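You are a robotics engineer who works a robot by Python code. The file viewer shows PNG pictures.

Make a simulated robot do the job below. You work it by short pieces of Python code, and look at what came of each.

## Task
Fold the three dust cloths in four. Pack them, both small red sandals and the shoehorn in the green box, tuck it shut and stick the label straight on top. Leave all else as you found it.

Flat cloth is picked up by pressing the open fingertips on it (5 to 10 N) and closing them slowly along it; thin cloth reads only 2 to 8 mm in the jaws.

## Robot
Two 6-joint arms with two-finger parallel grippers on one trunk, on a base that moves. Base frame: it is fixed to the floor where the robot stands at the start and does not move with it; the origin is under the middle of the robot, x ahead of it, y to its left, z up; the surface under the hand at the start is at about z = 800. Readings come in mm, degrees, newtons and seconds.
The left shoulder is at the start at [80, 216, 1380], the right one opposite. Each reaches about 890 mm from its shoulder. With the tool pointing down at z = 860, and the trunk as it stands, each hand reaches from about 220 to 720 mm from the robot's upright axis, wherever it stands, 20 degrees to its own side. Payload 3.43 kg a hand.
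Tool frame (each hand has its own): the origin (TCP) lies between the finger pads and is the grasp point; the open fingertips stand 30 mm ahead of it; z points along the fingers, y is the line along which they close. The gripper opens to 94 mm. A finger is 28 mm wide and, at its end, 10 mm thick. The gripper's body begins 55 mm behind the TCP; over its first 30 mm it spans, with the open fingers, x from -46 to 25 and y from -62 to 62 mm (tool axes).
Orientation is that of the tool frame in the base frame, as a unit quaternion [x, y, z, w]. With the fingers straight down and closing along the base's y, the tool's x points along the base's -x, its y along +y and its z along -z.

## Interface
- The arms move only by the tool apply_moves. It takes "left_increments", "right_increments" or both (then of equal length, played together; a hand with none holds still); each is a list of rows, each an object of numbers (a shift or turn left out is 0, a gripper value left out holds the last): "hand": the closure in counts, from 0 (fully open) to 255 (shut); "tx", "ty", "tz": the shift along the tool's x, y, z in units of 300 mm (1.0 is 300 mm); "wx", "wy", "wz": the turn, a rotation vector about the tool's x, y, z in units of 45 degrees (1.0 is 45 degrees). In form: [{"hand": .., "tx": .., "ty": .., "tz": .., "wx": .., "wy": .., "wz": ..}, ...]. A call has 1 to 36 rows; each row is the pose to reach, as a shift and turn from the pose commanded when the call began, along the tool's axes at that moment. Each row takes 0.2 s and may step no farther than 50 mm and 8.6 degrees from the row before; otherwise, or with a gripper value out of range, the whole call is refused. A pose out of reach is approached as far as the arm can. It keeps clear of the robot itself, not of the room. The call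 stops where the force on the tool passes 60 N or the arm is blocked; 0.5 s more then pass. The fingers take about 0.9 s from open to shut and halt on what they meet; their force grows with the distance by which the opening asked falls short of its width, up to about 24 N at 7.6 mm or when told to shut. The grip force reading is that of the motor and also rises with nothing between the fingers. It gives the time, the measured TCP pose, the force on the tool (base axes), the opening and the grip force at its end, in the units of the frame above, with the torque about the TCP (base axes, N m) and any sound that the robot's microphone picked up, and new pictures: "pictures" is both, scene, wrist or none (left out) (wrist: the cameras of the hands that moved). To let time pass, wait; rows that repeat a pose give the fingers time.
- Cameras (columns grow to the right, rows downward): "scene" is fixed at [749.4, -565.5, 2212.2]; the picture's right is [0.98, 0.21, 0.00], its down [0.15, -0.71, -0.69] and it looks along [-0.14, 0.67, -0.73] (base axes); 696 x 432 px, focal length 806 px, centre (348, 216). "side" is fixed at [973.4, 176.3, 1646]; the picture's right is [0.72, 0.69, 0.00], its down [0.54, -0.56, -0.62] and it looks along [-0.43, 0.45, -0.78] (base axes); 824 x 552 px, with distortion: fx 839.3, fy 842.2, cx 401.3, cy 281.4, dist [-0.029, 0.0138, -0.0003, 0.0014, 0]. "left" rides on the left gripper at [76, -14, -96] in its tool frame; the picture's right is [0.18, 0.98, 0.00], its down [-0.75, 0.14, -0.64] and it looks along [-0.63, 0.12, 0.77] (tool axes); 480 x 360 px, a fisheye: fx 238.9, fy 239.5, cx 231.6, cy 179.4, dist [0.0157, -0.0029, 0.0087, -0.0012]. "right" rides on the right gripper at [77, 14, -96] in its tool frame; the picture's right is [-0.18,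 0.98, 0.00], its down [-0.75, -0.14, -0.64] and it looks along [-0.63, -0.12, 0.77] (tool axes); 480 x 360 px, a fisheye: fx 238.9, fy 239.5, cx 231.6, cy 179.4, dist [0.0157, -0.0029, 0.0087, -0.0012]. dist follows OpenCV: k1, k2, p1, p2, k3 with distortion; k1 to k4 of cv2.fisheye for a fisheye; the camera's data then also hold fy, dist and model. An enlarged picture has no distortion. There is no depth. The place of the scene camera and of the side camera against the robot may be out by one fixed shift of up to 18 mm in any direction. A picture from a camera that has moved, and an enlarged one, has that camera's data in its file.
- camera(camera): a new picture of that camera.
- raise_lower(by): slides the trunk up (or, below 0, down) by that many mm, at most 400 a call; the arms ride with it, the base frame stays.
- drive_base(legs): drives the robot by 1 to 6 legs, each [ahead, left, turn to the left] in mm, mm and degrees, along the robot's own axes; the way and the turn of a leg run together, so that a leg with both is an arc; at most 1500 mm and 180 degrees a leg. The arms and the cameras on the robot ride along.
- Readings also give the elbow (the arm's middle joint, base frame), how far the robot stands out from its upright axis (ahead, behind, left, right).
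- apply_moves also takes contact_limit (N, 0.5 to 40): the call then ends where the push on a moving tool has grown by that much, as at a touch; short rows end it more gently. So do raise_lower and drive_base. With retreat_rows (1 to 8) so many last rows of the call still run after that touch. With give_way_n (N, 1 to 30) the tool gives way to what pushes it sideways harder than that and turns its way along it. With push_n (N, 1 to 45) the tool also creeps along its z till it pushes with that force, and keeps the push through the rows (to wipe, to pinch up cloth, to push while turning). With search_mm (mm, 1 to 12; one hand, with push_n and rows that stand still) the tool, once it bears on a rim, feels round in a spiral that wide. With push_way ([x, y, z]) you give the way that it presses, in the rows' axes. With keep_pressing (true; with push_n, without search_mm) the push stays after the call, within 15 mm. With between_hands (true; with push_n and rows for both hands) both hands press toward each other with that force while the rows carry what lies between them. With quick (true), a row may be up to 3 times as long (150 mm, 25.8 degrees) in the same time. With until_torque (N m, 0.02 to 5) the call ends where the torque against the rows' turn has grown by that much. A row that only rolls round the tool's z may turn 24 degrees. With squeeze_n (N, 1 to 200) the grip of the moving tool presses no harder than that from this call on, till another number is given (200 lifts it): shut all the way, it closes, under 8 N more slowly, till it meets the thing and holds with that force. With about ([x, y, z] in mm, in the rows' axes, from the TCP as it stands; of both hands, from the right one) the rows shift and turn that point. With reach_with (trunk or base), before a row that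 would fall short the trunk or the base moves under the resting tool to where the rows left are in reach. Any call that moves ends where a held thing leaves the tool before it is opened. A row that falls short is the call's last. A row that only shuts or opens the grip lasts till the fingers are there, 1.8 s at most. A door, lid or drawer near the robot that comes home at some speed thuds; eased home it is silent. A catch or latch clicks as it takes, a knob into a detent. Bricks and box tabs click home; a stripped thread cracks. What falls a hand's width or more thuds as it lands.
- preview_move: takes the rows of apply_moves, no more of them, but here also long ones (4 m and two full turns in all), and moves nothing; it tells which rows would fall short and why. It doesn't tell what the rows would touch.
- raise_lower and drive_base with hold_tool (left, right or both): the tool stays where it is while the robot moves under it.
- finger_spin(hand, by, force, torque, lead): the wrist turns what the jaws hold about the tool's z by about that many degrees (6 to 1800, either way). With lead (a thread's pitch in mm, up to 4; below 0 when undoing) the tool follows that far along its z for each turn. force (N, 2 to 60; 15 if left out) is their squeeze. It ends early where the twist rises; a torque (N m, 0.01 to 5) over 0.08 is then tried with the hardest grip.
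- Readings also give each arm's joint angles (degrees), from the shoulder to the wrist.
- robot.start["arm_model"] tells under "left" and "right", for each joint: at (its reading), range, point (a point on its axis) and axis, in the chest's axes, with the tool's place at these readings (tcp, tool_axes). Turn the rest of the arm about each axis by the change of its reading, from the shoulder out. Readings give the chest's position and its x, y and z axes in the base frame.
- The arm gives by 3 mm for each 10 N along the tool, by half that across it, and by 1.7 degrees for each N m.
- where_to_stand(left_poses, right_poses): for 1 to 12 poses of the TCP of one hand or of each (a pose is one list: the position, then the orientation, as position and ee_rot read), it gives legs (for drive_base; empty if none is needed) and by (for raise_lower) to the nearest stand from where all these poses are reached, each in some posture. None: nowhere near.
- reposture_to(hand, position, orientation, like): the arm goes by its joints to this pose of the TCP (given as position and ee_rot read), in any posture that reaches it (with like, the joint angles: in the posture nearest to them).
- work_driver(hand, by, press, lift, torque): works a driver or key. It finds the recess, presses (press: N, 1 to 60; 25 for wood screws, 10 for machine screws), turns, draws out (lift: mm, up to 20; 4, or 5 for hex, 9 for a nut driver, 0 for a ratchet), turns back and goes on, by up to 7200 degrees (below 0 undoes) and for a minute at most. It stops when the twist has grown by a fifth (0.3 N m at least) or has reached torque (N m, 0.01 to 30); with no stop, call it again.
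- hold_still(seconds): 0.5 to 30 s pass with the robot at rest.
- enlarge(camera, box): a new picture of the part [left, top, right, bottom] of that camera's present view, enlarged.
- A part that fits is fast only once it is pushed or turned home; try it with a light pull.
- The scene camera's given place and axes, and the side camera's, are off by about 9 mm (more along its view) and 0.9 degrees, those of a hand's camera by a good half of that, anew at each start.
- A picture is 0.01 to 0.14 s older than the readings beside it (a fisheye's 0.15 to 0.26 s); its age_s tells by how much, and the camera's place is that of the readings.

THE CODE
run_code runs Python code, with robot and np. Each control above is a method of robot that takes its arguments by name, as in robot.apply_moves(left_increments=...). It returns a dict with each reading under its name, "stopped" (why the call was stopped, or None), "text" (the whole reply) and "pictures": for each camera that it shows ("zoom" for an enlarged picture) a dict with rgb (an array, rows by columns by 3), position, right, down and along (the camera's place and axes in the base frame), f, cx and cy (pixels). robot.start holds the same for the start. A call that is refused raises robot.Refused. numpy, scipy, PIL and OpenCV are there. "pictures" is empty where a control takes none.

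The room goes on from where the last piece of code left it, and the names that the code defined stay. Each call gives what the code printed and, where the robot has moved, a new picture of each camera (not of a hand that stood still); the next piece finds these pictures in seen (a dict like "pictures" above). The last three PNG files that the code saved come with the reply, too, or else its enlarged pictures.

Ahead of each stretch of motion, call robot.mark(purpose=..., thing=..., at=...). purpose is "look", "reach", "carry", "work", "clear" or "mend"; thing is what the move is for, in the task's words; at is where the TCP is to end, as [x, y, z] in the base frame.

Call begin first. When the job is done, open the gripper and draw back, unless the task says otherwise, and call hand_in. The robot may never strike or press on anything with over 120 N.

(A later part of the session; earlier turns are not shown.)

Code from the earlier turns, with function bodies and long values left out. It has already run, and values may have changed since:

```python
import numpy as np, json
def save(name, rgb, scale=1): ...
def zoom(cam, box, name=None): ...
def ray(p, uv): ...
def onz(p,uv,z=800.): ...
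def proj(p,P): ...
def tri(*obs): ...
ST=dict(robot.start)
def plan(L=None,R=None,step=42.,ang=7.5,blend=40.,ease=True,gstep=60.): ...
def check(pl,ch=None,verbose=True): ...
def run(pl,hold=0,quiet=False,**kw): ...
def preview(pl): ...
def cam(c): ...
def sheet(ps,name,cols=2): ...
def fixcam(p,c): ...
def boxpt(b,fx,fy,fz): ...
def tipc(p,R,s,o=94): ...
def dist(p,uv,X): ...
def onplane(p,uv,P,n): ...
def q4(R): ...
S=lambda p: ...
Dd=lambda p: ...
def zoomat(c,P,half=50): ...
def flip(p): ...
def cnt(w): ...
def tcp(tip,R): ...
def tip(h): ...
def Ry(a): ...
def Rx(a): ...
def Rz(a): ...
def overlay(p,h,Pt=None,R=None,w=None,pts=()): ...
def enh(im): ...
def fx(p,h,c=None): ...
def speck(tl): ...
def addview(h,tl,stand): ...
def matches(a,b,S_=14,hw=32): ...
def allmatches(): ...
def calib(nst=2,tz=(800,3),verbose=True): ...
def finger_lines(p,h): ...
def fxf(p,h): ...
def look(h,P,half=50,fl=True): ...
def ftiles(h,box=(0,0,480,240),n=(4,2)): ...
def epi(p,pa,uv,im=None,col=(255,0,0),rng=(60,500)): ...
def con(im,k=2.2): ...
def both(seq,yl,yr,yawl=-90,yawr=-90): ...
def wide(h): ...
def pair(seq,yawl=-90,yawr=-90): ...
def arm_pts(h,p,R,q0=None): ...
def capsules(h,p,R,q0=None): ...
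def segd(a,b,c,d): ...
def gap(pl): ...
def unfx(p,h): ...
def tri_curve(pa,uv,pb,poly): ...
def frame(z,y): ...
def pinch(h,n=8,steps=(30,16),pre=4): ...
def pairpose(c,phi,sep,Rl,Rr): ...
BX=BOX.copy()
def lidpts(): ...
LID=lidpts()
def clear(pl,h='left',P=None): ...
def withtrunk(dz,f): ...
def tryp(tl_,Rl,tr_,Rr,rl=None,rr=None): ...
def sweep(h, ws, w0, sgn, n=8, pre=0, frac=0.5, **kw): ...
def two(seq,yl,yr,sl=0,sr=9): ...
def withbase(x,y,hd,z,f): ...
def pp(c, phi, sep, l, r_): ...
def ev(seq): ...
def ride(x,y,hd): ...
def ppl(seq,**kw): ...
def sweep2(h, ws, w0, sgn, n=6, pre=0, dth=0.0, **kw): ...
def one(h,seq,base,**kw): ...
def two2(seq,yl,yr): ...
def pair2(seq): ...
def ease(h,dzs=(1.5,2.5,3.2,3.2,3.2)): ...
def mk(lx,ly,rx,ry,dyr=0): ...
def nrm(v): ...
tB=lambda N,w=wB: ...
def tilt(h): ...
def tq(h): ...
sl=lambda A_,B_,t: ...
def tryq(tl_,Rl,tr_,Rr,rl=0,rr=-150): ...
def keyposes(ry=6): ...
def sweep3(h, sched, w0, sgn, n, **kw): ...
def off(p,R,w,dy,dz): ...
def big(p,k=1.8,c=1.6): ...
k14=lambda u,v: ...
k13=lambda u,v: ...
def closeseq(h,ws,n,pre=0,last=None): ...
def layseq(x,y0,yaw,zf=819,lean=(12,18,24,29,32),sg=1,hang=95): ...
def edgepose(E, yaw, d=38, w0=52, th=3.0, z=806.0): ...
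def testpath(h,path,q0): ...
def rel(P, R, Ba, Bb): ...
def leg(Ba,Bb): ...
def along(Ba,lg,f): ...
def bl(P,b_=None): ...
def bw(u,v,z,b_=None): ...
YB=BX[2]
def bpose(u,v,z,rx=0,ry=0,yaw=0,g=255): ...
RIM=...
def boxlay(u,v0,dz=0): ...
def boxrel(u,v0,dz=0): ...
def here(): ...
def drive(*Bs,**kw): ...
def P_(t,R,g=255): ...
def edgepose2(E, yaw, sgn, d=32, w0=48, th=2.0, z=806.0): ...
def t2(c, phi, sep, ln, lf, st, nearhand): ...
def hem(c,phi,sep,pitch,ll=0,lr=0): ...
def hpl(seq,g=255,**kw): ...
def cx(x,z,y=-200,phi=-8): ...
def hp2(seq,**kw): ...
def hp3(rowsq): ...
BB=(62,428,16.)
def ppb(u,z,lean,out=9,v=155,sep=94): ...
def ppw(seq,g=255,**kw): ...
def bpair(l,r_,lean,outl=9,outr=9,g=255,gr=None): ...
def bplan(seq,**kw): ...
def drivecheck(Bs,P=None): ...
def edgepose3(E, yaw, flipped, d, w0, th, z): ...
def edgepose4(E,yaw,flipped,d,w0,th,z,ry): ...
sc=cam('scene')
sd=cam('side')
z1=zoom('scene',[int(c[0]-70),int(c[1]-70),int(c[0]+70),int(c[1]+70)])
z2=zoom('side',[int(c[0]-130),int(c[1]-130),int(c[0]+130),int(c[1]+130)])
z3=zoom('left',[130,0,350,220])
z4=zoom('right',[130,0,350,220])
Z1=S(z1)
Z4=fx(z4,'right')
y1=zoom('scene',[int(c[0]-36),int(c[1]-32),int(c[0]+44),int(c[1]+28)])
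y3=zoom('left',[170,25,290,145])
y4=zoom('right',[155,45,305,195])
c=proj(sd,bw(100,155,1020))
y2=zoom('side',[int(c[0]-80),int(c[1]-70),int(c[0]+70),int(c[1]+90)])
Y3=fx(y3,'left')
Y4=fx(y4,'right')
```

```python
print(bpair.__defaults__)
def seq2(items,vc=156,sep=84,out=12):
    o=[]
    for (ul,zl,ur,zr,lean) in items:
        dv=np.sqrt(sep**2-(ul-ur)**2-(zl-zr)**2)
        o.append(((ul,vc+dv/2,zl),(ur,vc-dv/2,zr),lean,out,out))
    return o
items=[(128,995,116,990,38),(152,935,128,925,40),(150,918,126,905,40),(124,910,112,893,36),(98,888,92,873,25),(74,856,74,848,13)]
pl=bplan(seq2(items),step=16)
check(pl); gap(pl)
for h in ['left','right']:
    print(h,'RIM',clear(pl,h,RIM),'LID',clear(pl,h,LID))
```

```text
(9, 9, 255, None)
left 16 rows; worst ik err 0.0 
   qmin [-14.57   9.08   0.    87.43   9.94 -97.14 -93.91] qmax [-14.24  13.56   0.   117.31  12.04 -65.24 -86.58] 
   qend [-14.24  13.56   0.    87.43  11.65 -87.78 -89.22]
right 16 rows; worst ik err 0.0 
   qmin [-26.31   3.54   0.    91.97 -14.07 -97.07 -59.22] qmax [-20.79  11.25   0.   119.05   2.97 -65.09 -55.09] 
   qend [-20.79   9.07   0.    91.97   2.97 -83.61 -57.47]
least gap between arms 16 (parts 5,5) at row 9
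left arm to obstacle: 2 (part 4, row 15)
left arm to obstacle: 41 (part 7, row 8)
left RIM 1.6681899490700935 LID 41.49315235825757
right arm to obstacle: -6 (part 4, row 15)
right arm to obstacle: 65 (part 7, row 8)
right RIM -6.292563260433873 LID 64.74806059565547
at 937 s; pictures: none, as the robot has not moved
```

```python
print(type(pl), pl.keys(), pl['left'][0])
def bodypts():
    xs=np.linspace(-46,25,6); ys=np.linspace(-62,62,26); zs=np.linspace(-85,-55,5)
    return np.array([[x,y,z] for x in xs for y in ys for z in zs])
BP=bodypts()
def bls(P):
    c,s=np.cos(np.radians(YB)),np.sin(np.radians(YB))
    d=P[:,:2]-np.array(BX[:2]); return np.c_[d[:,0]*c+d[:,1]*s,-d[:,0]*s+d[:,1]*c,P[:,2]]
print(bls(bw(10,20,900)[None]))
def rimgap(pl,h):
    out=[]
    for p,R,g in pl[h]:
        Q=bls(p+BP@R.T)
        du=np.maximum(np.maximum(-1-Q[:,0],Q[:,0]-6),0); dz=np.maximum(Q[:,2]-913,0)
        out.append(np.hypot(du,dz).min())
    return np.round(out)
items=[(128,995,116,990,38),(152,935,128,925,40),(150,918,126,905,40),(124,910,112,894,34),(98,888,93,874,19),(74,856,75,850,6)]
pl=bplan(seq2(items,out=11),step=16)
check(pl); gap(pl)
for h in ['left','right']: print(h,rimgap(pl,h))
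```

```text
<class 'dict'> dict_keys(['left', 'right']) (array([ 557.95,  643.28, 1060.57]), array([[ 0.01,  0.84,  0.54],
       [ 0.99,  0.08, -0.15],
       [-0.17,  0.54, -0.83]]), 255.0)
[[ 10.  20. 900.]]
left 16 rows; worst ik err 0.0 
   qmin [-15.12   9.84   0.    81.83   9.7  -97.14 -92.72] qmax [-14.35  18.18   0.   117.32  10.77 -65.79 -86.53] 
   qend [-14.64  18.18   0.    81.83  10.77 -93.63 -87.63]
right 16 rows; worst ik err 0.0 
   qmin [-26.37   4.08   0.    87.58 -14.94 -97.12 -59.18] qmax [-19.14  13.36   0.   119.     6.2  -66.27 -54.33] 
   qend [-19.14  13.36   0.    87.58   6.2  -89.98 -57.86]
least gap between arms 12 (parts 5,5) at row 9
left [156. 142. 128. 114. 101.  89.  78.  68.  60.  49.  38.  33.  30.  25.  18.  15.]
right [154. 139. 124. 108.  93.  78.  63.  48.  36.  24.  17.  15.  15.  13.  10.   9.]
at 937 s; pictures: none, as the robot has not moved
```

```python
robot.mark(purpose='carry',thing='teal dust cloth',at=[float(x) for x in bw(74,156,880)])
sq=seq2(items,out=11)
pl=bplan(sq[:2],step=24)
r=run(pl,hold=1)
print(bl(tip('left')),bl(tip('right')))
def boxviews(name='a.png',P=None):
    P=bw(120,156,860) if P is None else P
    sc=cam('scene'); sd=cam('side')
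    c=proj(S(sc),P); a=zoom('scene',[int(c[0]-64),int(c[1]-44),int(c[0]+64),int(c[1]+36)])
    c=proj(Dd(sd),P); b=zoom('side',[int(c[0]-120),int(c[1]-90),int(c[0]+90),int(c[1]+70)])
    l=zoom('left',[130,0,350,220]); r_=zoom('right',[130,0,350,220])
    sheet([a,b,l,r_],name,cols=2)
    return S(a),Dd(b),fx(l,'left'),fx(r_,'right')
V=boxviews()
```

```text
t=938.7 stopped=None
  left [617.1, 637.7, 957.7] F [-0.7, -0.4, 1.3] open 6.6 grip 10.6
  right [599.6, 544.7, 947.2] F [2.5, -0.2, 0.9] open 3.9 grip 24.9
[151.72 194.51 935.14] [127.44 114.52 924.61]
at 939 s; pictures: scene, right, left, side, a.png
```

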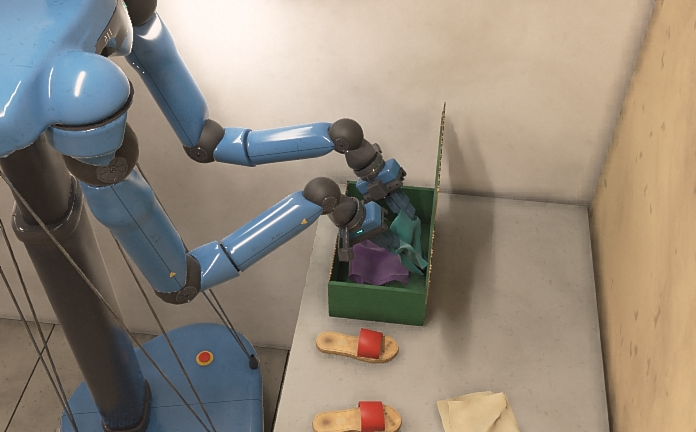

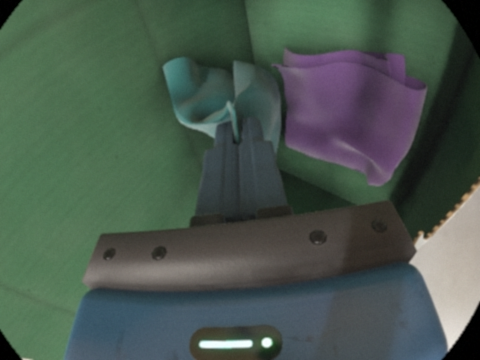

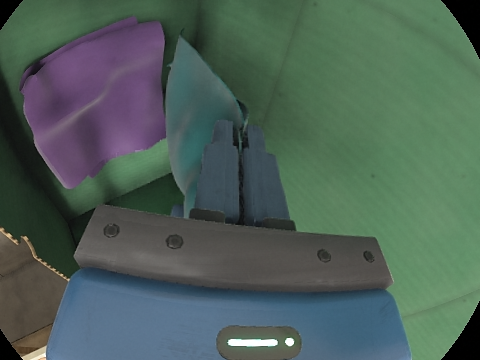

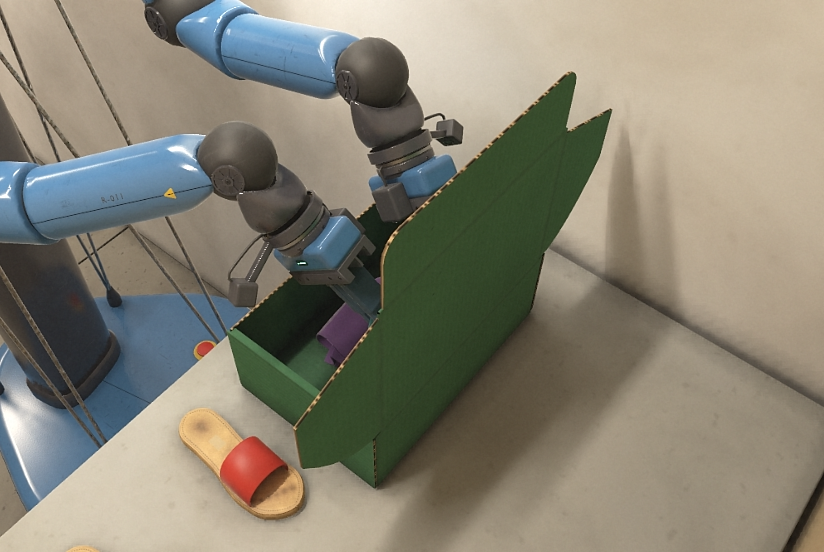

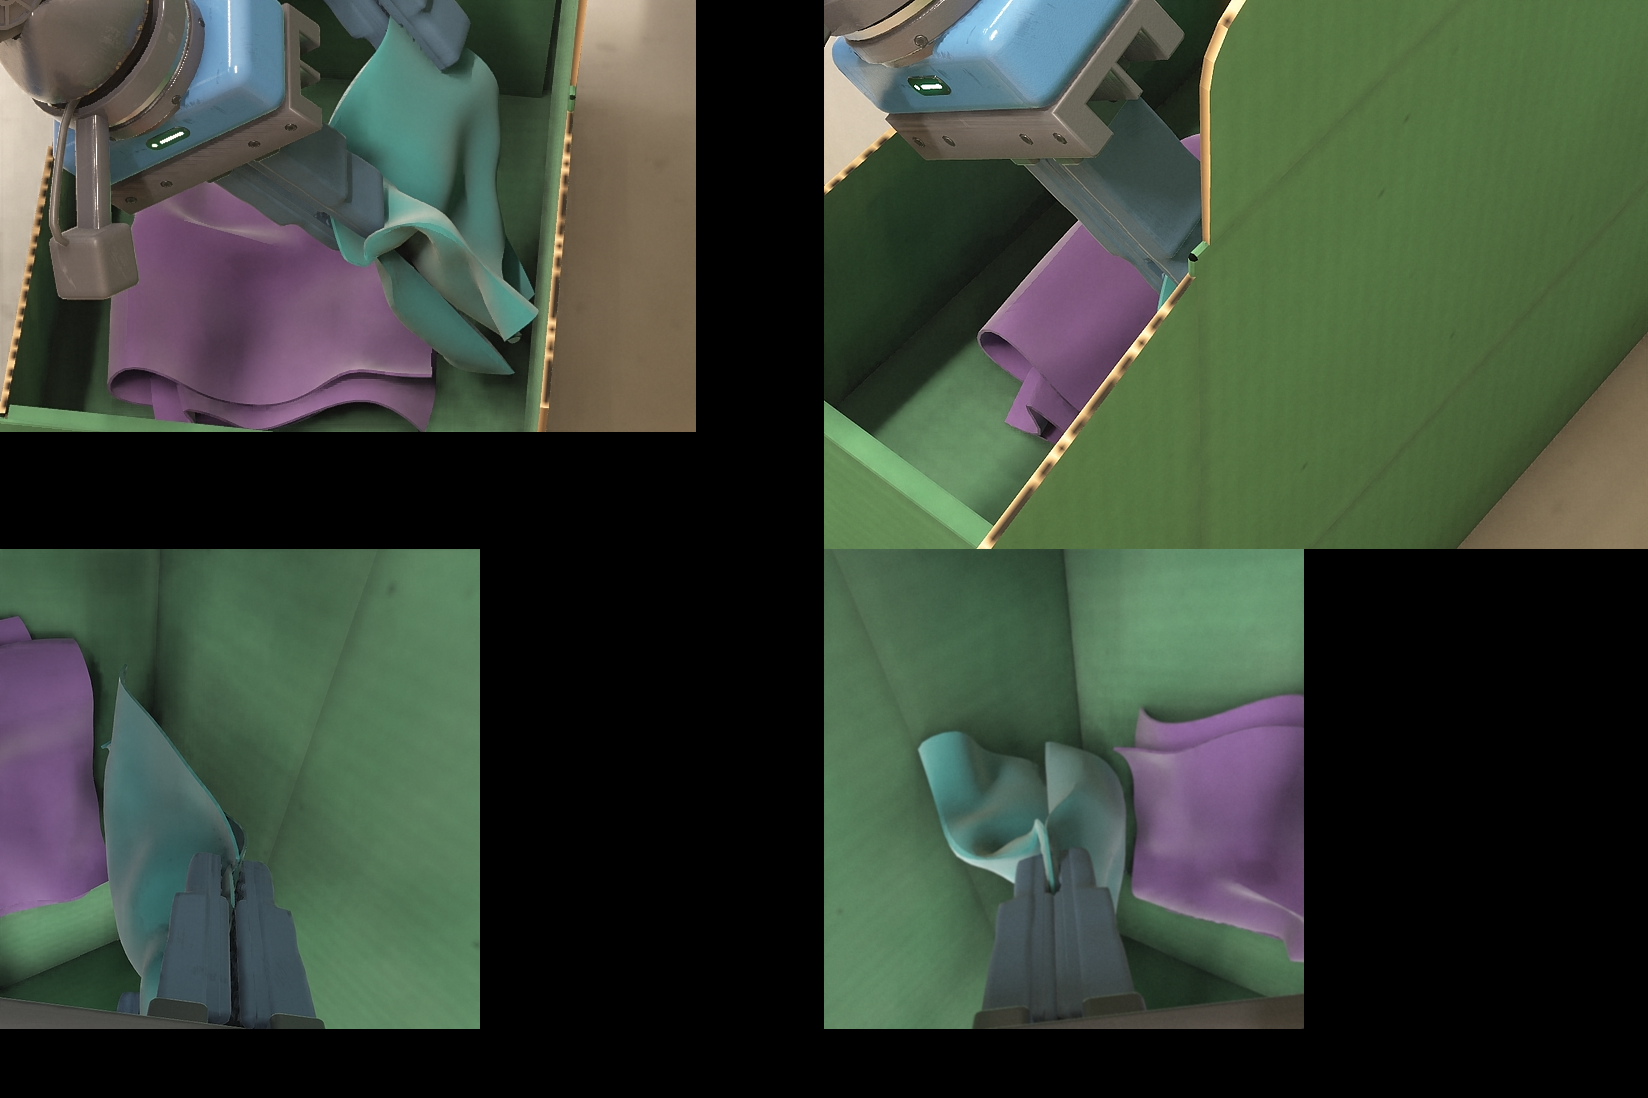

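```python
A,B,L_,R_=V
for nm,o1,o2 in [('lower crease',(A,(514,374)),(R_,(222,193))),('upper crease',(A,(536,314)),(R_,(95,199))),('corner1',(A,(534,297)),(L_,(123,118))),('corner2',(A,(515,341)),(L_,(123,118))),('corner3',(A,(515,341)),(L_,(102,197))),('corner4',(A,(534,297)),(L_,(102,197)))]:
    t=tri(o1,o2); print(nm,np.round(bl(t[0])),t[1])
sc=cam('scene'); c=proj(S(sc),bw(175,150,860)); y1=zoom('scene',[int(c[0]-32),int(c[1]-26),int(c[0]+32),int(c[1]+24)])
y3=zoom('left',[150,15,250,115])
sheet([y1,y3],'a.png')
```

```text
lower crease [191. 106. 847.] [0.85 0.85]
upper crease [196.  78. 916.] [0.25 0.25]
corner1 [199. 212. 771.] [2.57 2.57]
corner2 [199. 205. 756.] [10.4 10.4]
corner3 [186. 175. 780.] [4.56 4.56]
corner4 [186. 184. 795.] [11.45 11.45]
at 939 s; pictures: a.png
```

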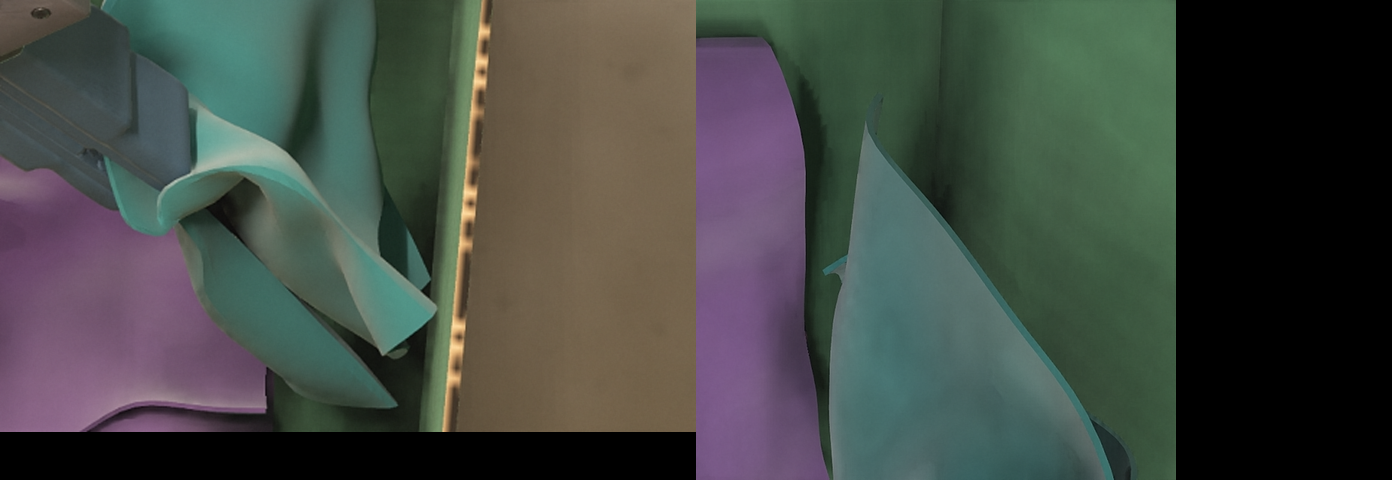

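```python
pl=bplan(sq[2:],step=15)
r=run(pl,hold=1)
print(bl(tip('left')),bl(tip('right')))
V=boxviews()
```

```text
t=941.6 stopped=None
  left [555.2, 636.1, 885.8] F [1.4, 1.4, 1.6] open 6.6 grip 10.8
  right [563.3, 541.8, 880.1] F [0.4, -1.4, -1.1] open 3.9 grip 23.7
[ 74.   197.42 856.51] [ 75.31 114.08 850.8 ]
at 942 s; pictures: scene, right, left, side, a.png
```

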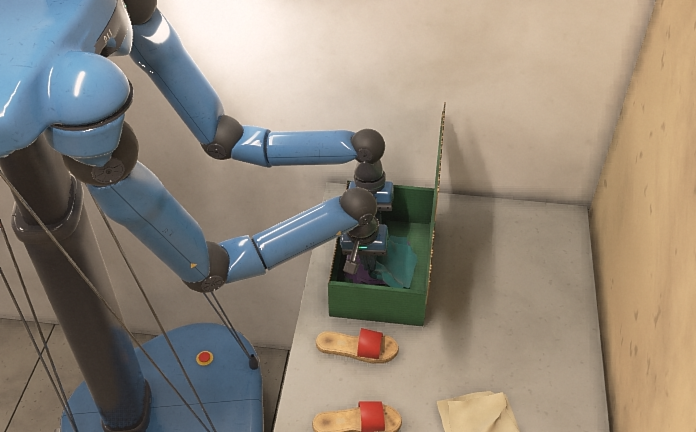

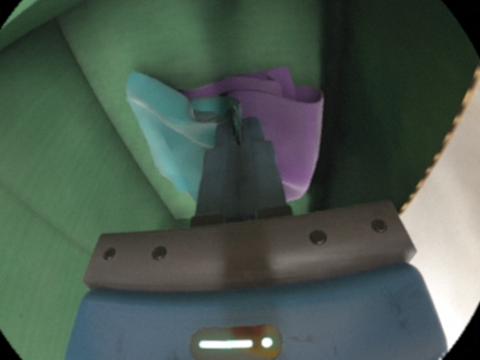

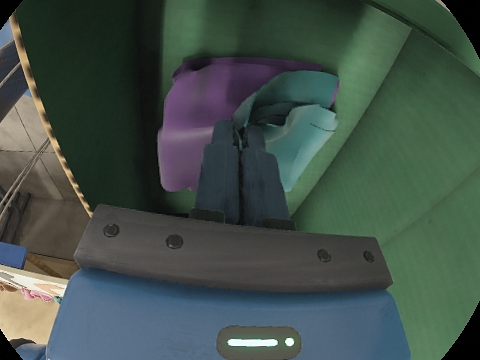

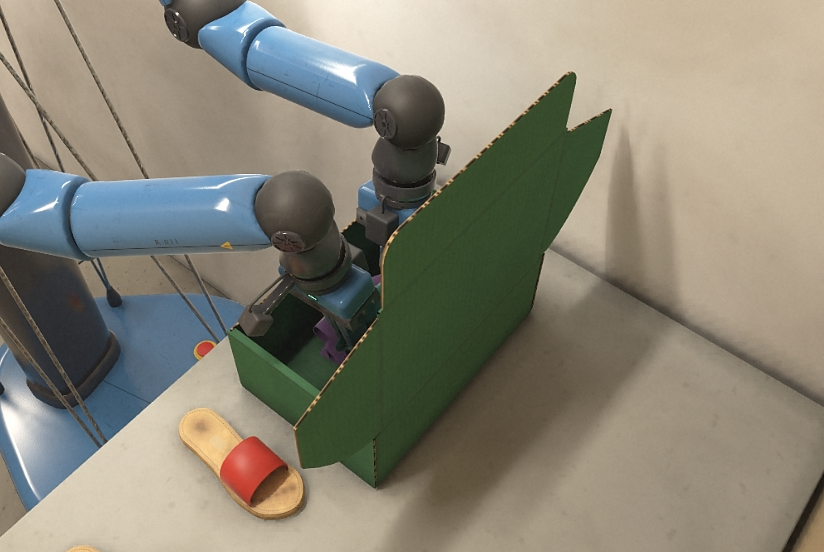

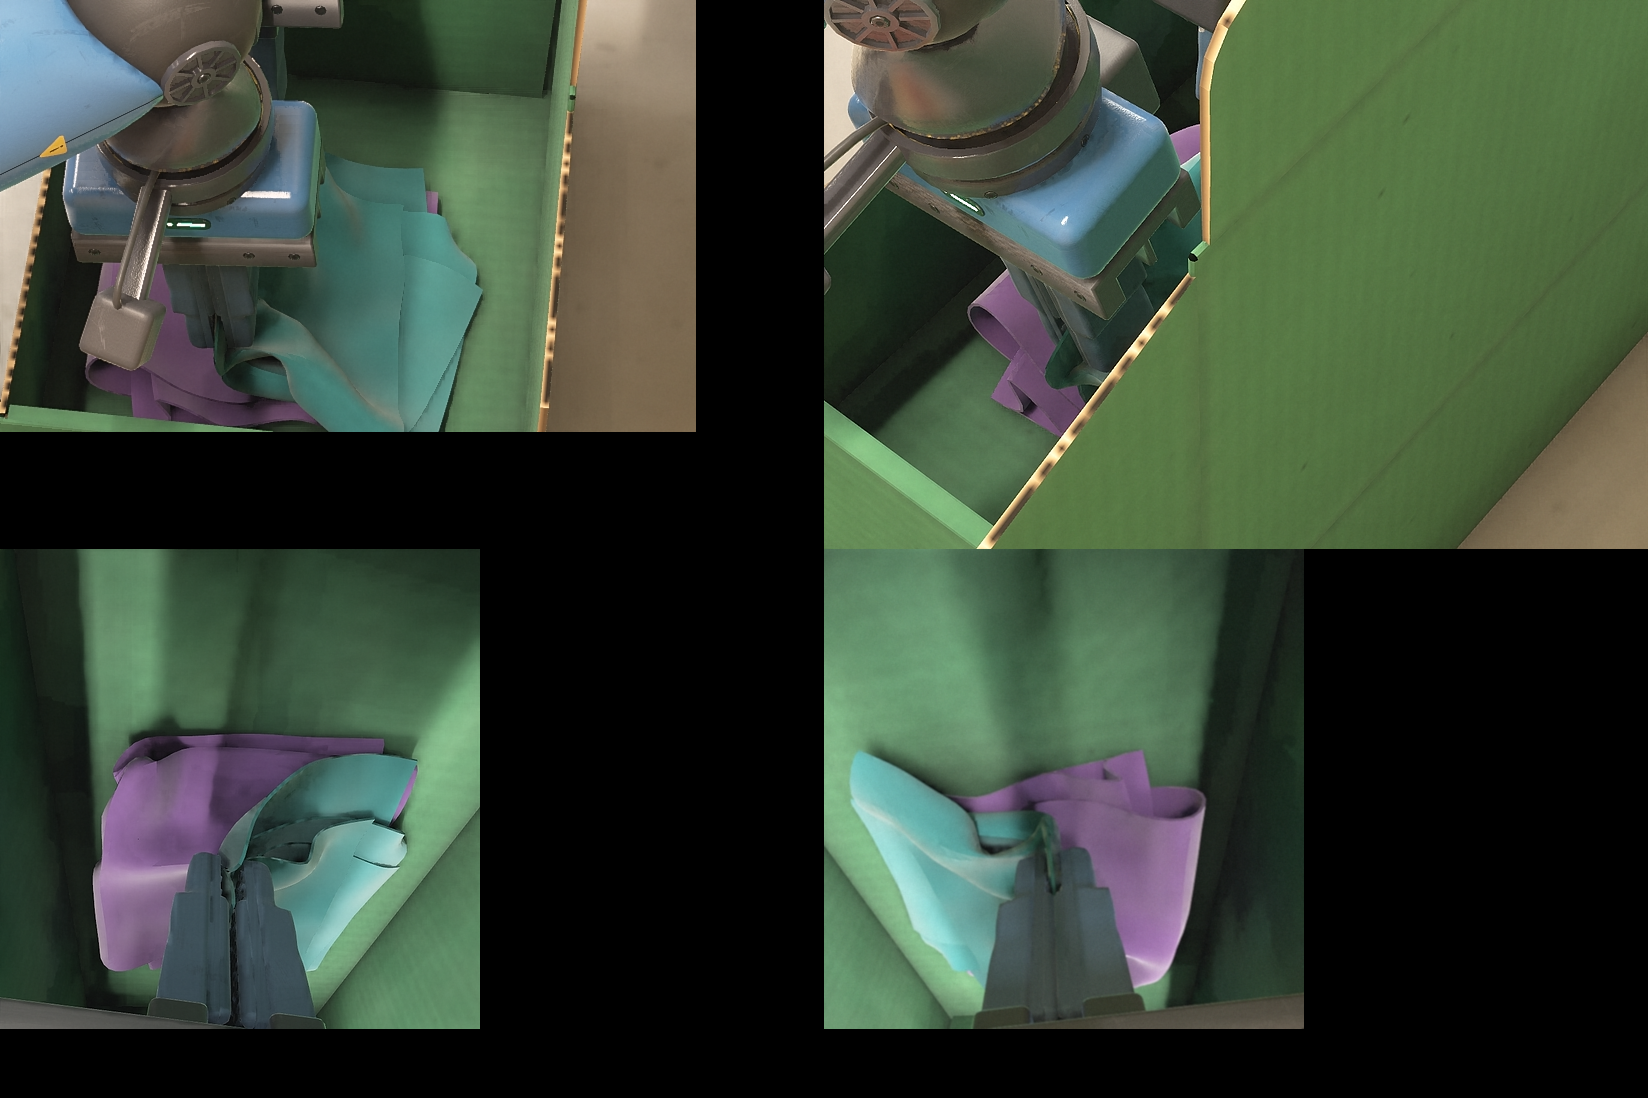

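```python
y3=zoom('left',[220,60,350,190]); y4=zoom('right',[115,55,265,205])
sc=cam('scene'); c=proj(S(sc),bw(130,150,830)); y1=zoom('scene',[int(c[0]-36),int(c[1]-32),int(c[0]+36),int(c[1]+32)])
save('a.png',con(y3['rgb'],1.5),2); save('b.png',con(y1['rgb'],1.5),2); save('c.png',con(y4['rgb'],1.5),2)
A,B,L_,R_=V
for nm,uv in [('c1',(424,168)),('c2',(445,215)),('c2b',(478,268)),('c3',(482,290)),('c4',(403,205))]:
    P=onz(A,uv,826); print(nm,np.round(bl(P)),np.round(proj(L_,P)))
```

```text
c1 [145. 230. 826.] [401. 248.]
c2 [156. 204. 826.] [392. 301.]
c2b [172. 177. 826.] [392. 347.]
c3 [174. 165. 826.] [384. 363.]
c4 [138. 208. 826.] [359. 291.]
at 942 s; pictures: a.png, b.png, c.png
```

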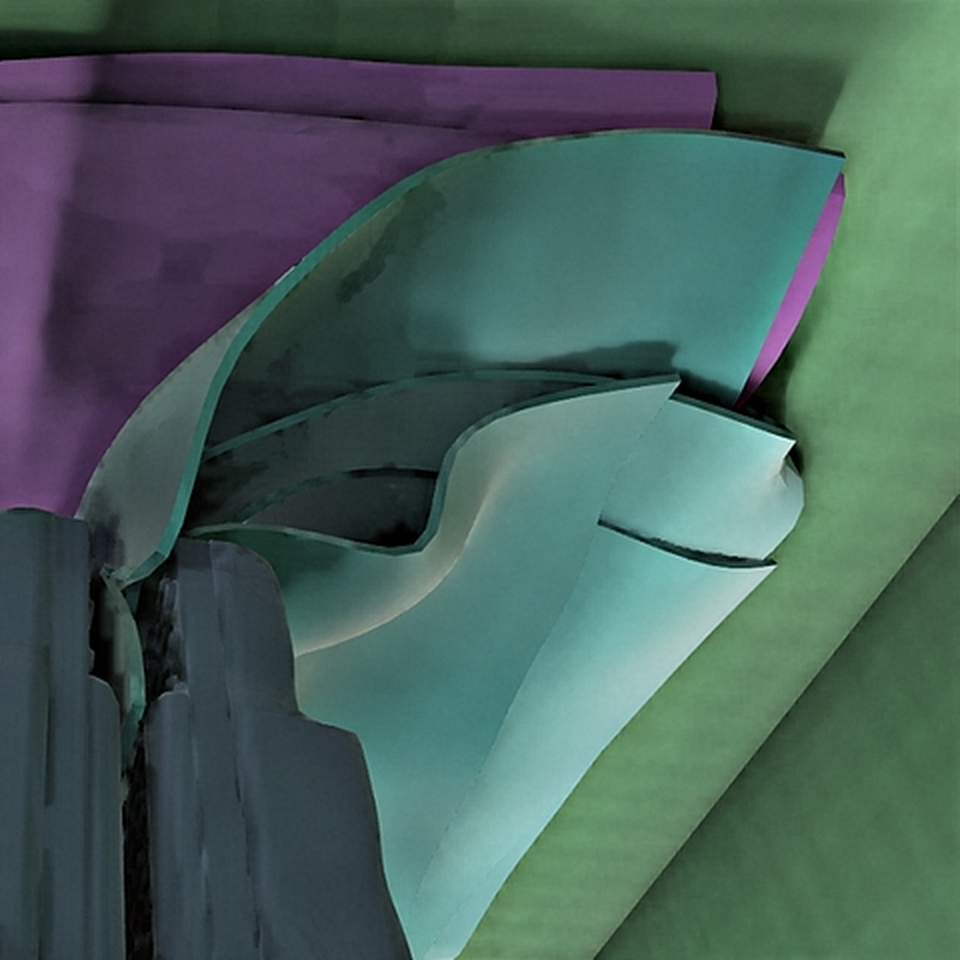

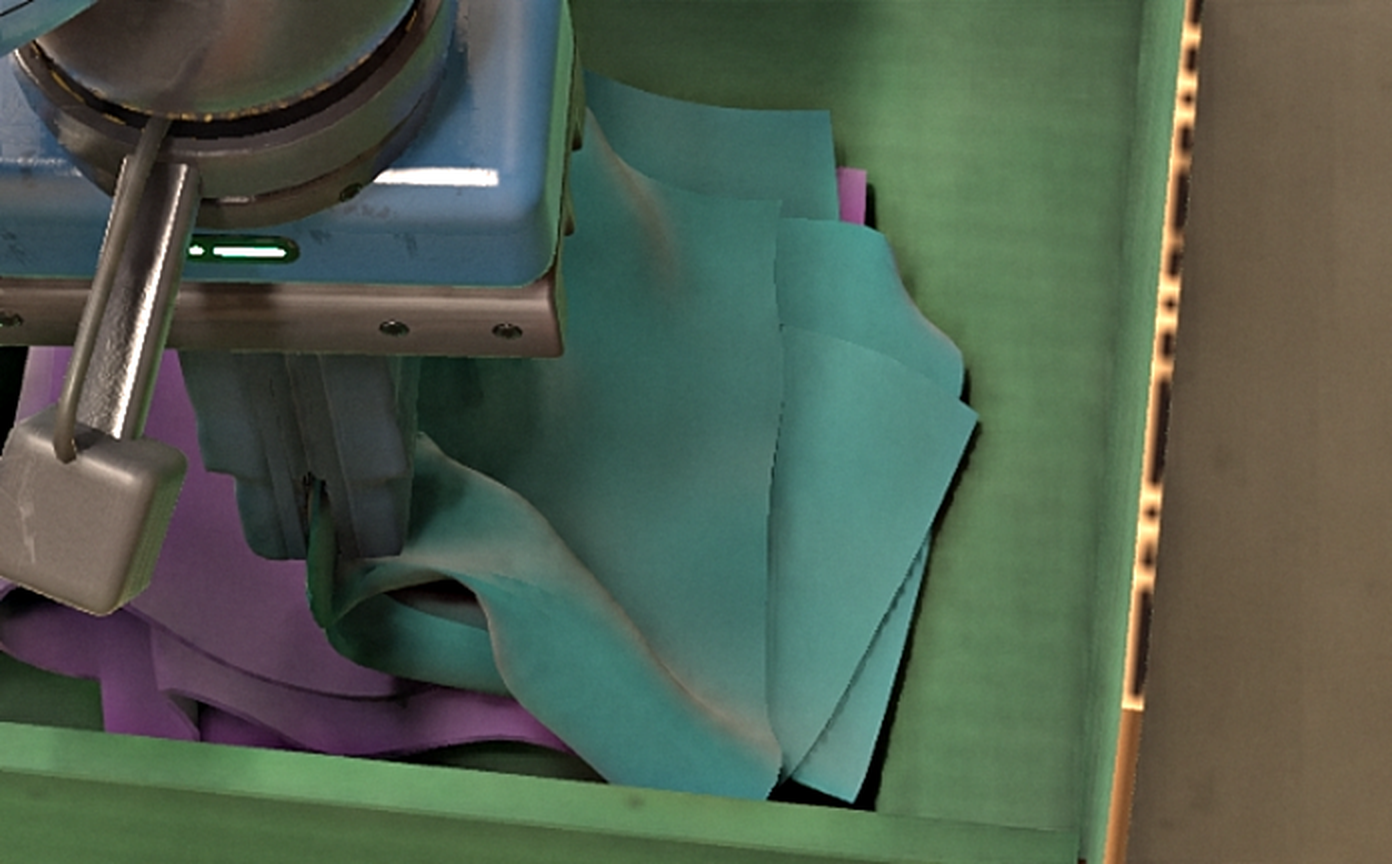

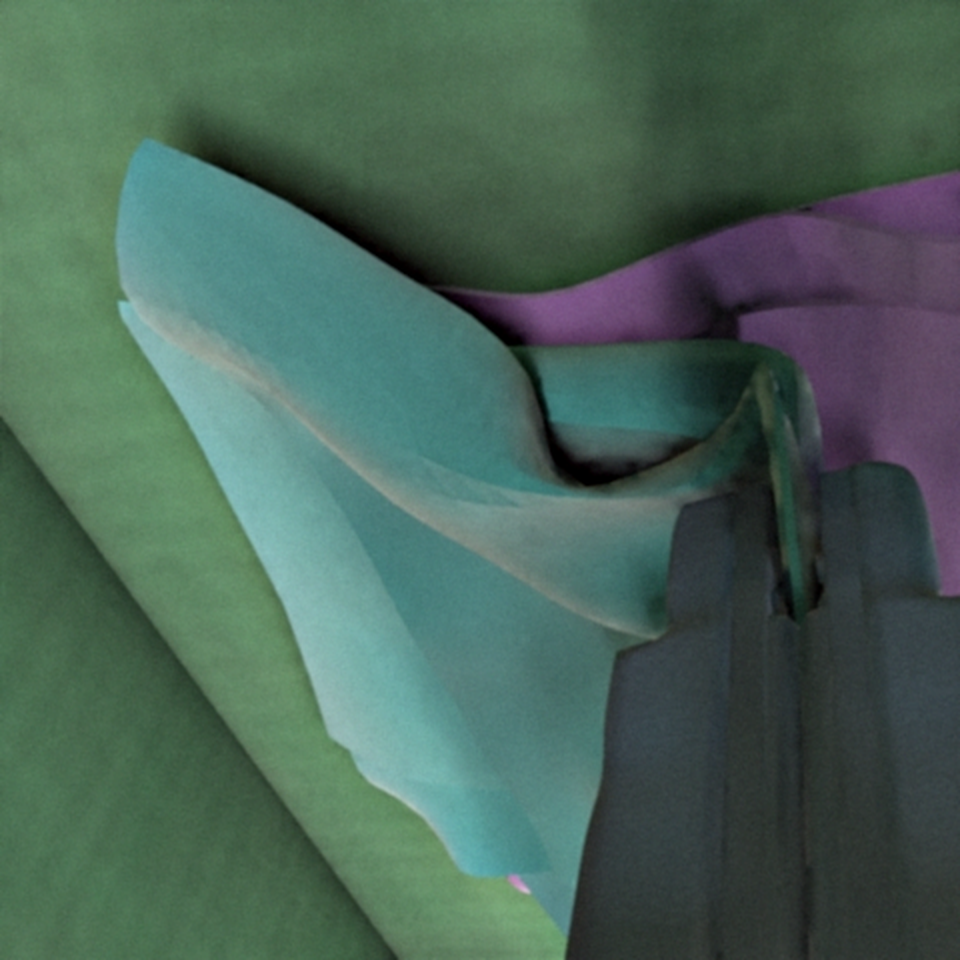

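```python
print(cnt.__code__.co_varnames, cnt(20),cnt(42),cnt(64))
def relseq(items,vl,vr,out=11):
    return [((ul,vl,zl),(ur,vr,zr),lean,out,out,cnt(w)) for (ul,zl,ur,zr,lean,w) in items]
rs=relseq([(73,856,74,851,6,20),(71,858,72,853,7,42),(68,864,69,860,8,60),(64,885,65,882,10,64),(62,915,63,912,12,64),(66,945,66,945,14,64)],198,114)
rows=[bpair(*x) for x in rs]
pl={'left':[x[0] for x in rows],'right':[x[1] for x in rows]}
print(pl['left'][0])
for h in ['left','right']: print(h,rimgap(pl,h))
gap(pl)
```

```text
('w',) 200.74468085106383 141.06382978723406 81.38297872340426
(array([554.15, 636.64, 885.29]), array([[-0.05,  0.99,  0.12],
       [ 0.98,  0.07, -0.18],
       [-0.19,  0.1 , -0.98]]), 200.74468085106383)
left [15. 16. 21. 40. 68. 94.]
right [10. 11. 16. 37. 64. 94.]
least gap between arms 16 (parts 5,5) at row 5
at 942 s; pictures: none, as the robot has not moved
```

```python
robot.mark(purpose='clear',thing='teal dust cloth',at=[float(x) for x in bw(62,156,975)])
r=run(pl,hold=1)
print(bl(tip('left')),bl(tip('right')))
V=boxviews()
```

```text
t=943.4 stopped=None
  left [543.6, 636.1, 973.3] F [0.4, 0.6, 0.2] open 63.9 grip 0.0
  right [550.7, 540.4, 972.9] F [-0.2, 1.0, -0.8] open 64.2 grip 0.1
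[ 66.54 198.15 944.76] [ 66.52 113.76 944.31]
at 943 s; pictures: scene, right, left, side, a.png
```

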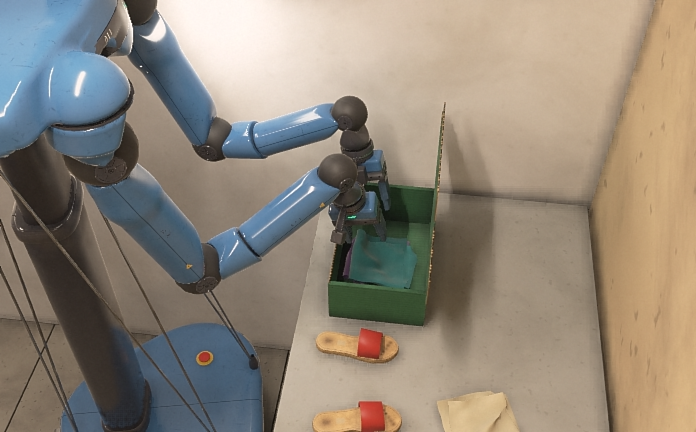

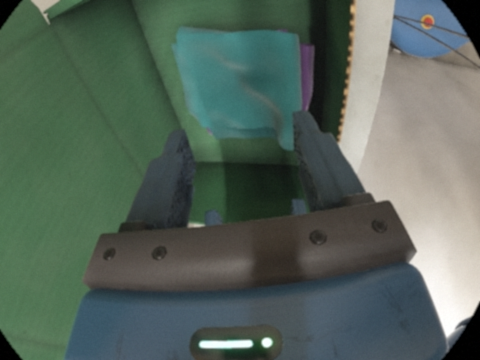

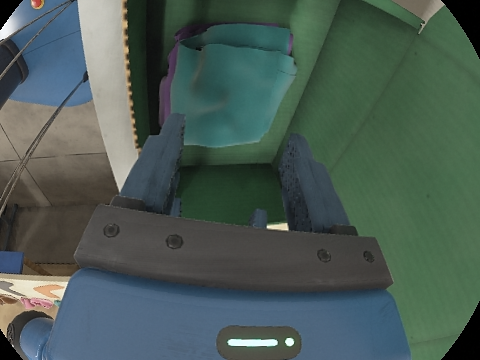

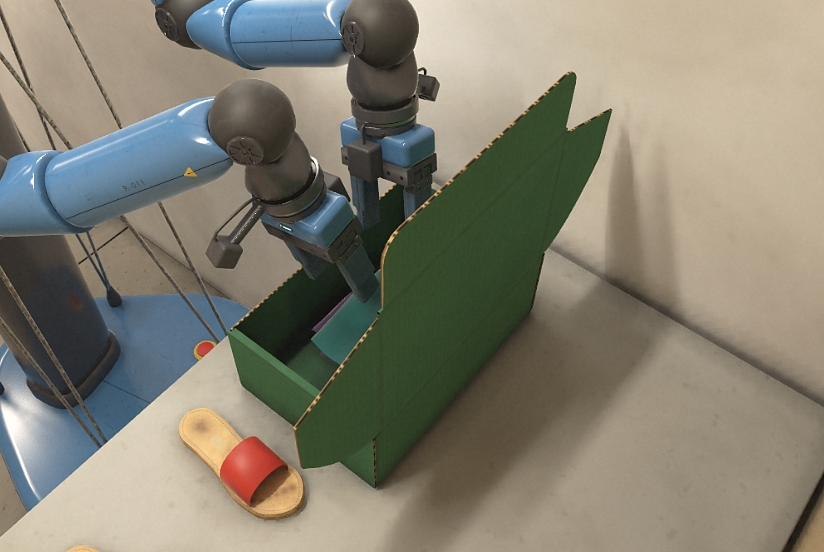

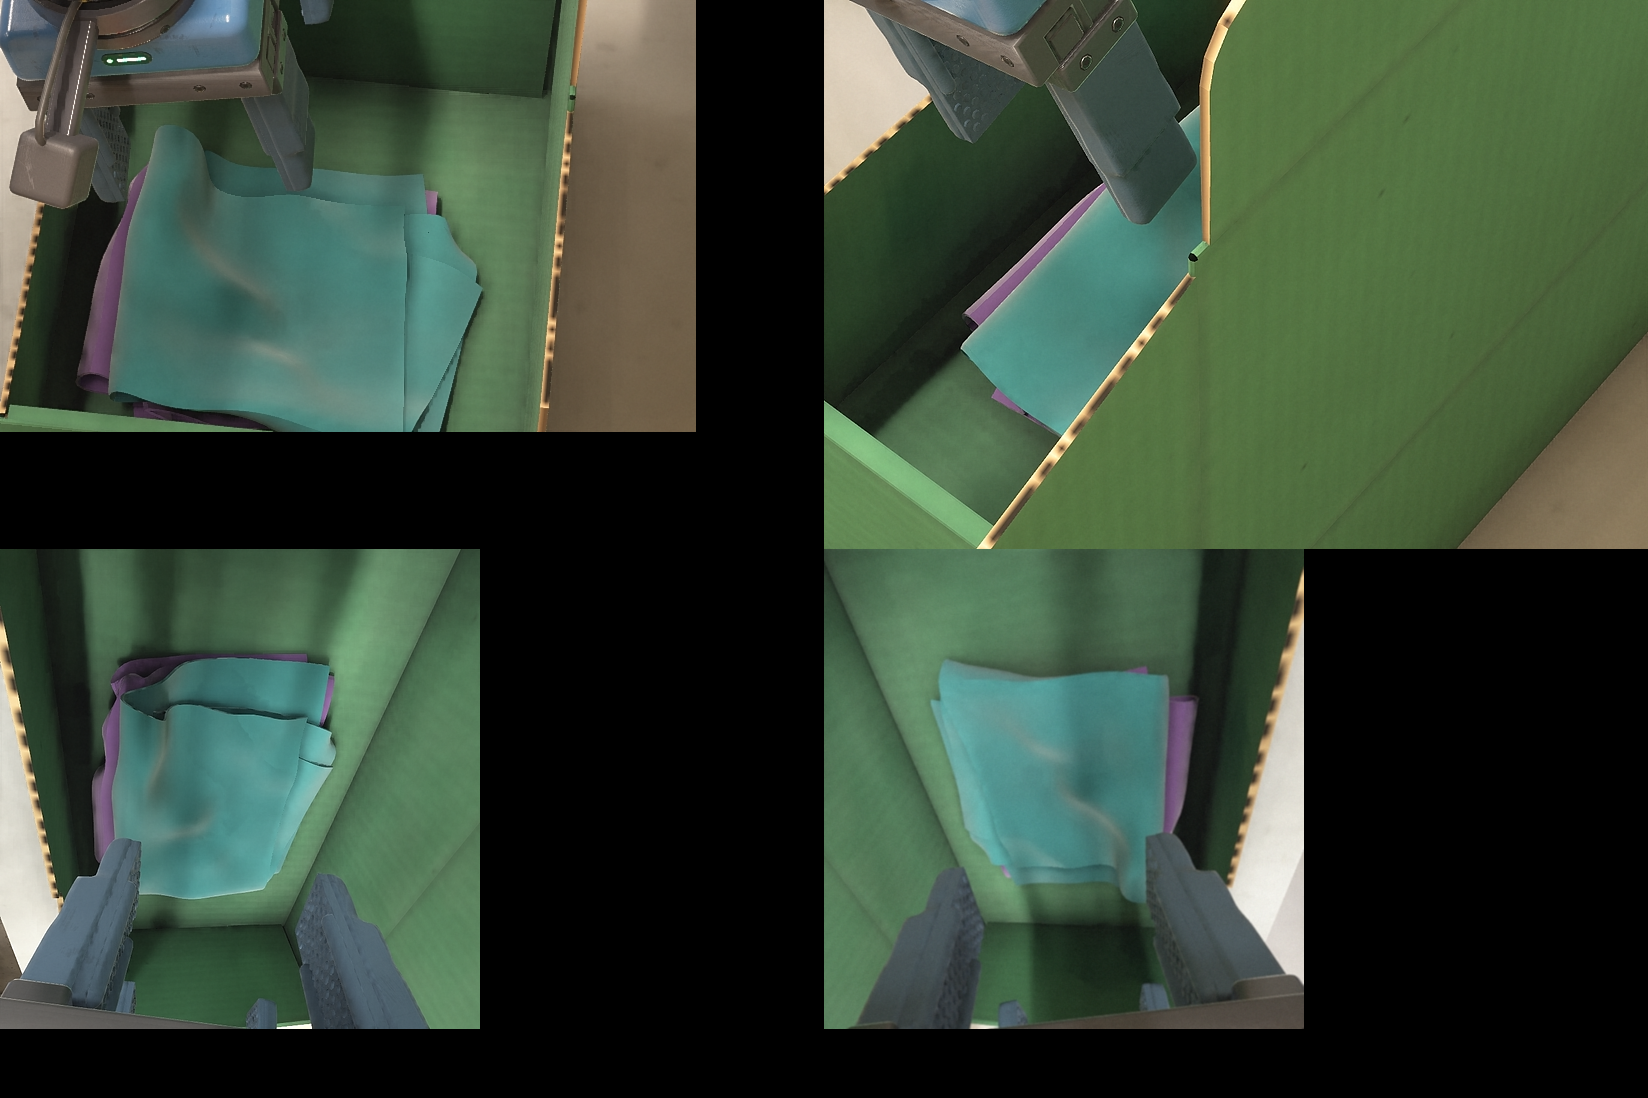

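```python
def boxtop(p,z,ur=(0,205),vr=(10,300),k=3):
    U,Vv=np.meshgrid(np.arange(ur[0],ur[1],1/k),np.arange(vr[1],vr[0],-1/k))
    c,s=np.cos(np.radians(YB)),np.sin(np.radians(YB))
    P=np.stack([BX[0]+U*c-Vv*s,BX[1]+U*s+Vv*c,np.full_like(U,z)],-1)
    d=P-np.array(p['position']); x=d@np.array(p['right']); y=d@np.array(p['down']); w=d@np.array(p['along'])
    import cv2
    im=cv2.remap(np.ascontiguousarray(p['rgb']),(p['cx']+p['f']*x/w).astype('f'),(p['cy']+p['f']*y/w).astype('f'),cv2.INTER_CUBIC)
    im=np.ascontiguousarray(con(im,1.4))
    for u in range(0,205,50):
        if ur[0]<=u<ur[1]: cv2.line(im,(int((u-ur[0])*k),0),(int((u-ur[0])*k),12),(255,255,0),1); cv2.putText(im,str(u),(int((u-ur[0])*k)+2,24),0,.45,(255,255,0))
    for v in range(0,310,50):
        if vr[0]<v<vr[1]:
            y_=int((vr[1]-v)*k); cv2.line(im,(0,y_),(12,y_),(255,255,0),1); cv2.putText(im,str(v),(14,y_+4),0,.45,(255,255,0))
    for u in range(0,205,50):
        for v in range(0,310,50): cv2.circle(im,(int((u-ur[0])*k),int((vr[1]-v)*k)),2,(255,255,0),-1)
    return im
l=fx(zoom('left',[140,5,320,185]),'left'); r_=fx(zoom('right',[155,5,335,185]),'right')
sc=cam('scene'); c=proj(S(sc),bw(100,150,825)); a=S(zoom('scene',[int(c[0]-48),int(c[1]-36),int(c[0]+48),int(c[1]+36)]))
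save('a.png',np.hstack([boxtop(p,824) for p in (a,l,r_)]))
```

```text
at 943 s; pictures: a.png
```

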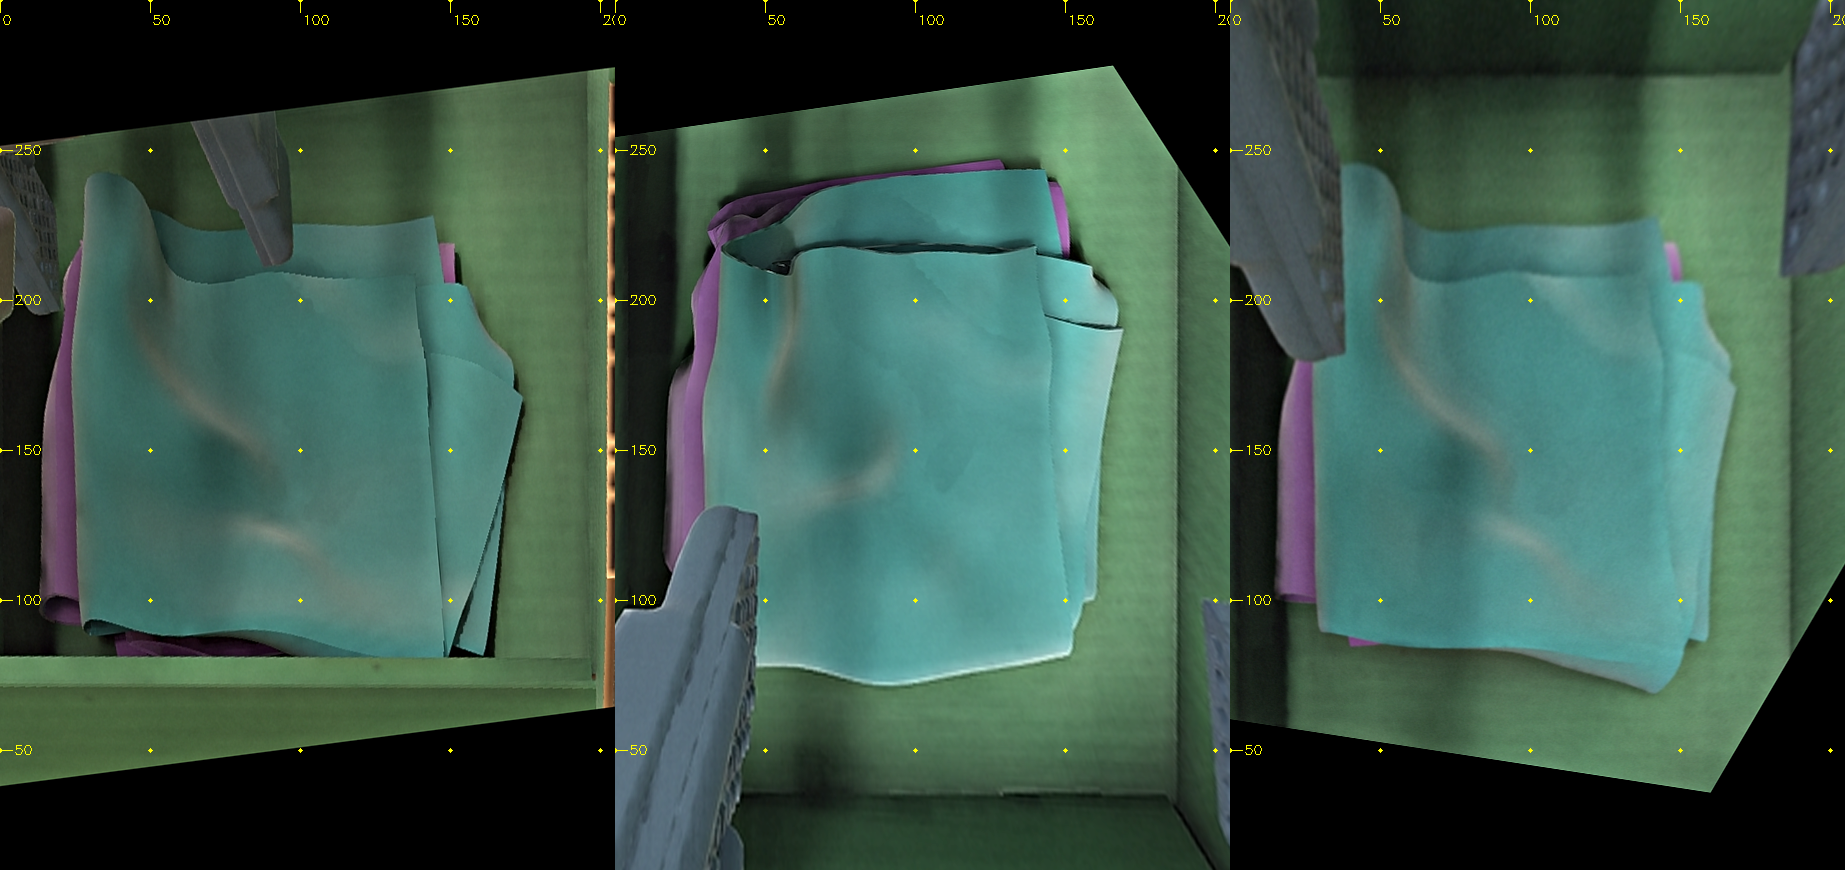

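```python
A_,L2,R2=a,l,r_
def bt(p,z,u,v): return proj(p,bw(u,v,z))
pts={'c1':[(144,228),(144,243),(142,228)],'c3':[(174,167),(169,191),(168,171)],'c4':[(138,208),(140,217),(139,209)],'lowcrease':[(162,82),(160,102),(159,87)],'c2a':[(154,205),(159,212),(157,205)]}
for k,vv in pts.items():
    t=tri(*[(p,bt(p,824,*uv)) for p,uv in zip((A_,L2,R2),vv)]); print(k,np.round(bl(t[0]),1),np.round(t[1],1))
def rp(u,v,z,lean,out=0,w=0): return bpair((u,v,z),(u,v,z),lean,out,out,cnt(w))[1]
def lp(u,v,z,lean,out=0,w=0): return bpair((u,v,z),(u,v,z),lean,out,out,cnt(w))[0]
pl=plan(L=[lp(62,250,975,16,11,64),lp(55,330,1030,22,8,64)],R=[rp(110,125,905,18,6,25),rp(160,150,850,22,0,0),rp(169,156,824,22,0,0)],step=35)
check(pl); gap(pl)
for h in ['left','right']: print(h,rimgap(pl,h),clear(pl,h,LID),clear(pl,h,RIM))
pl2={'left':[pl['left'][-1]]*2,'right':[rp(169,156,810,22),rp(164,186,810,22)]}
gap(pl2); print(clear(pl2,'right',LID),clear(pl2,'right',RIM))
```

```text
c1 [146.8 239.  813.2] [3.2 2.9 1. ]
c3 [176.7 182.1 808.2] [3.1 2.5 1. ]
c4 [140.6 214.  818.6] [2.9 2.2 1.1]
lowcrease [164.5  91.2 813.1] [2.7 2.3 1.1]
c2a [157.8 209.1 820.7] [4.  3.3 1.7]
Traceback (most recent call last):
  File "code439", line 8, in <module>
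    pl=plan(L=[lp(62,250,975,16,11,64),lp(55,330,1030,22,8,64)],R=[rp(110,125,905,18,6,25),rp(160,150,850,22,0,0),rp(169,156,824,22,0,0)],step=35)
  File "code6", line 35, in plan
    n=max(len(d[0]) for d in D.values()); assert all(len(d[0])==n for d in D.values())
                                                 ~~~^^^^^^^^^^^^^^^^^^^^^^^^^^^^^^^^^^
AssertionError
at 943 s; pictures: none, as the robot has not moved
```

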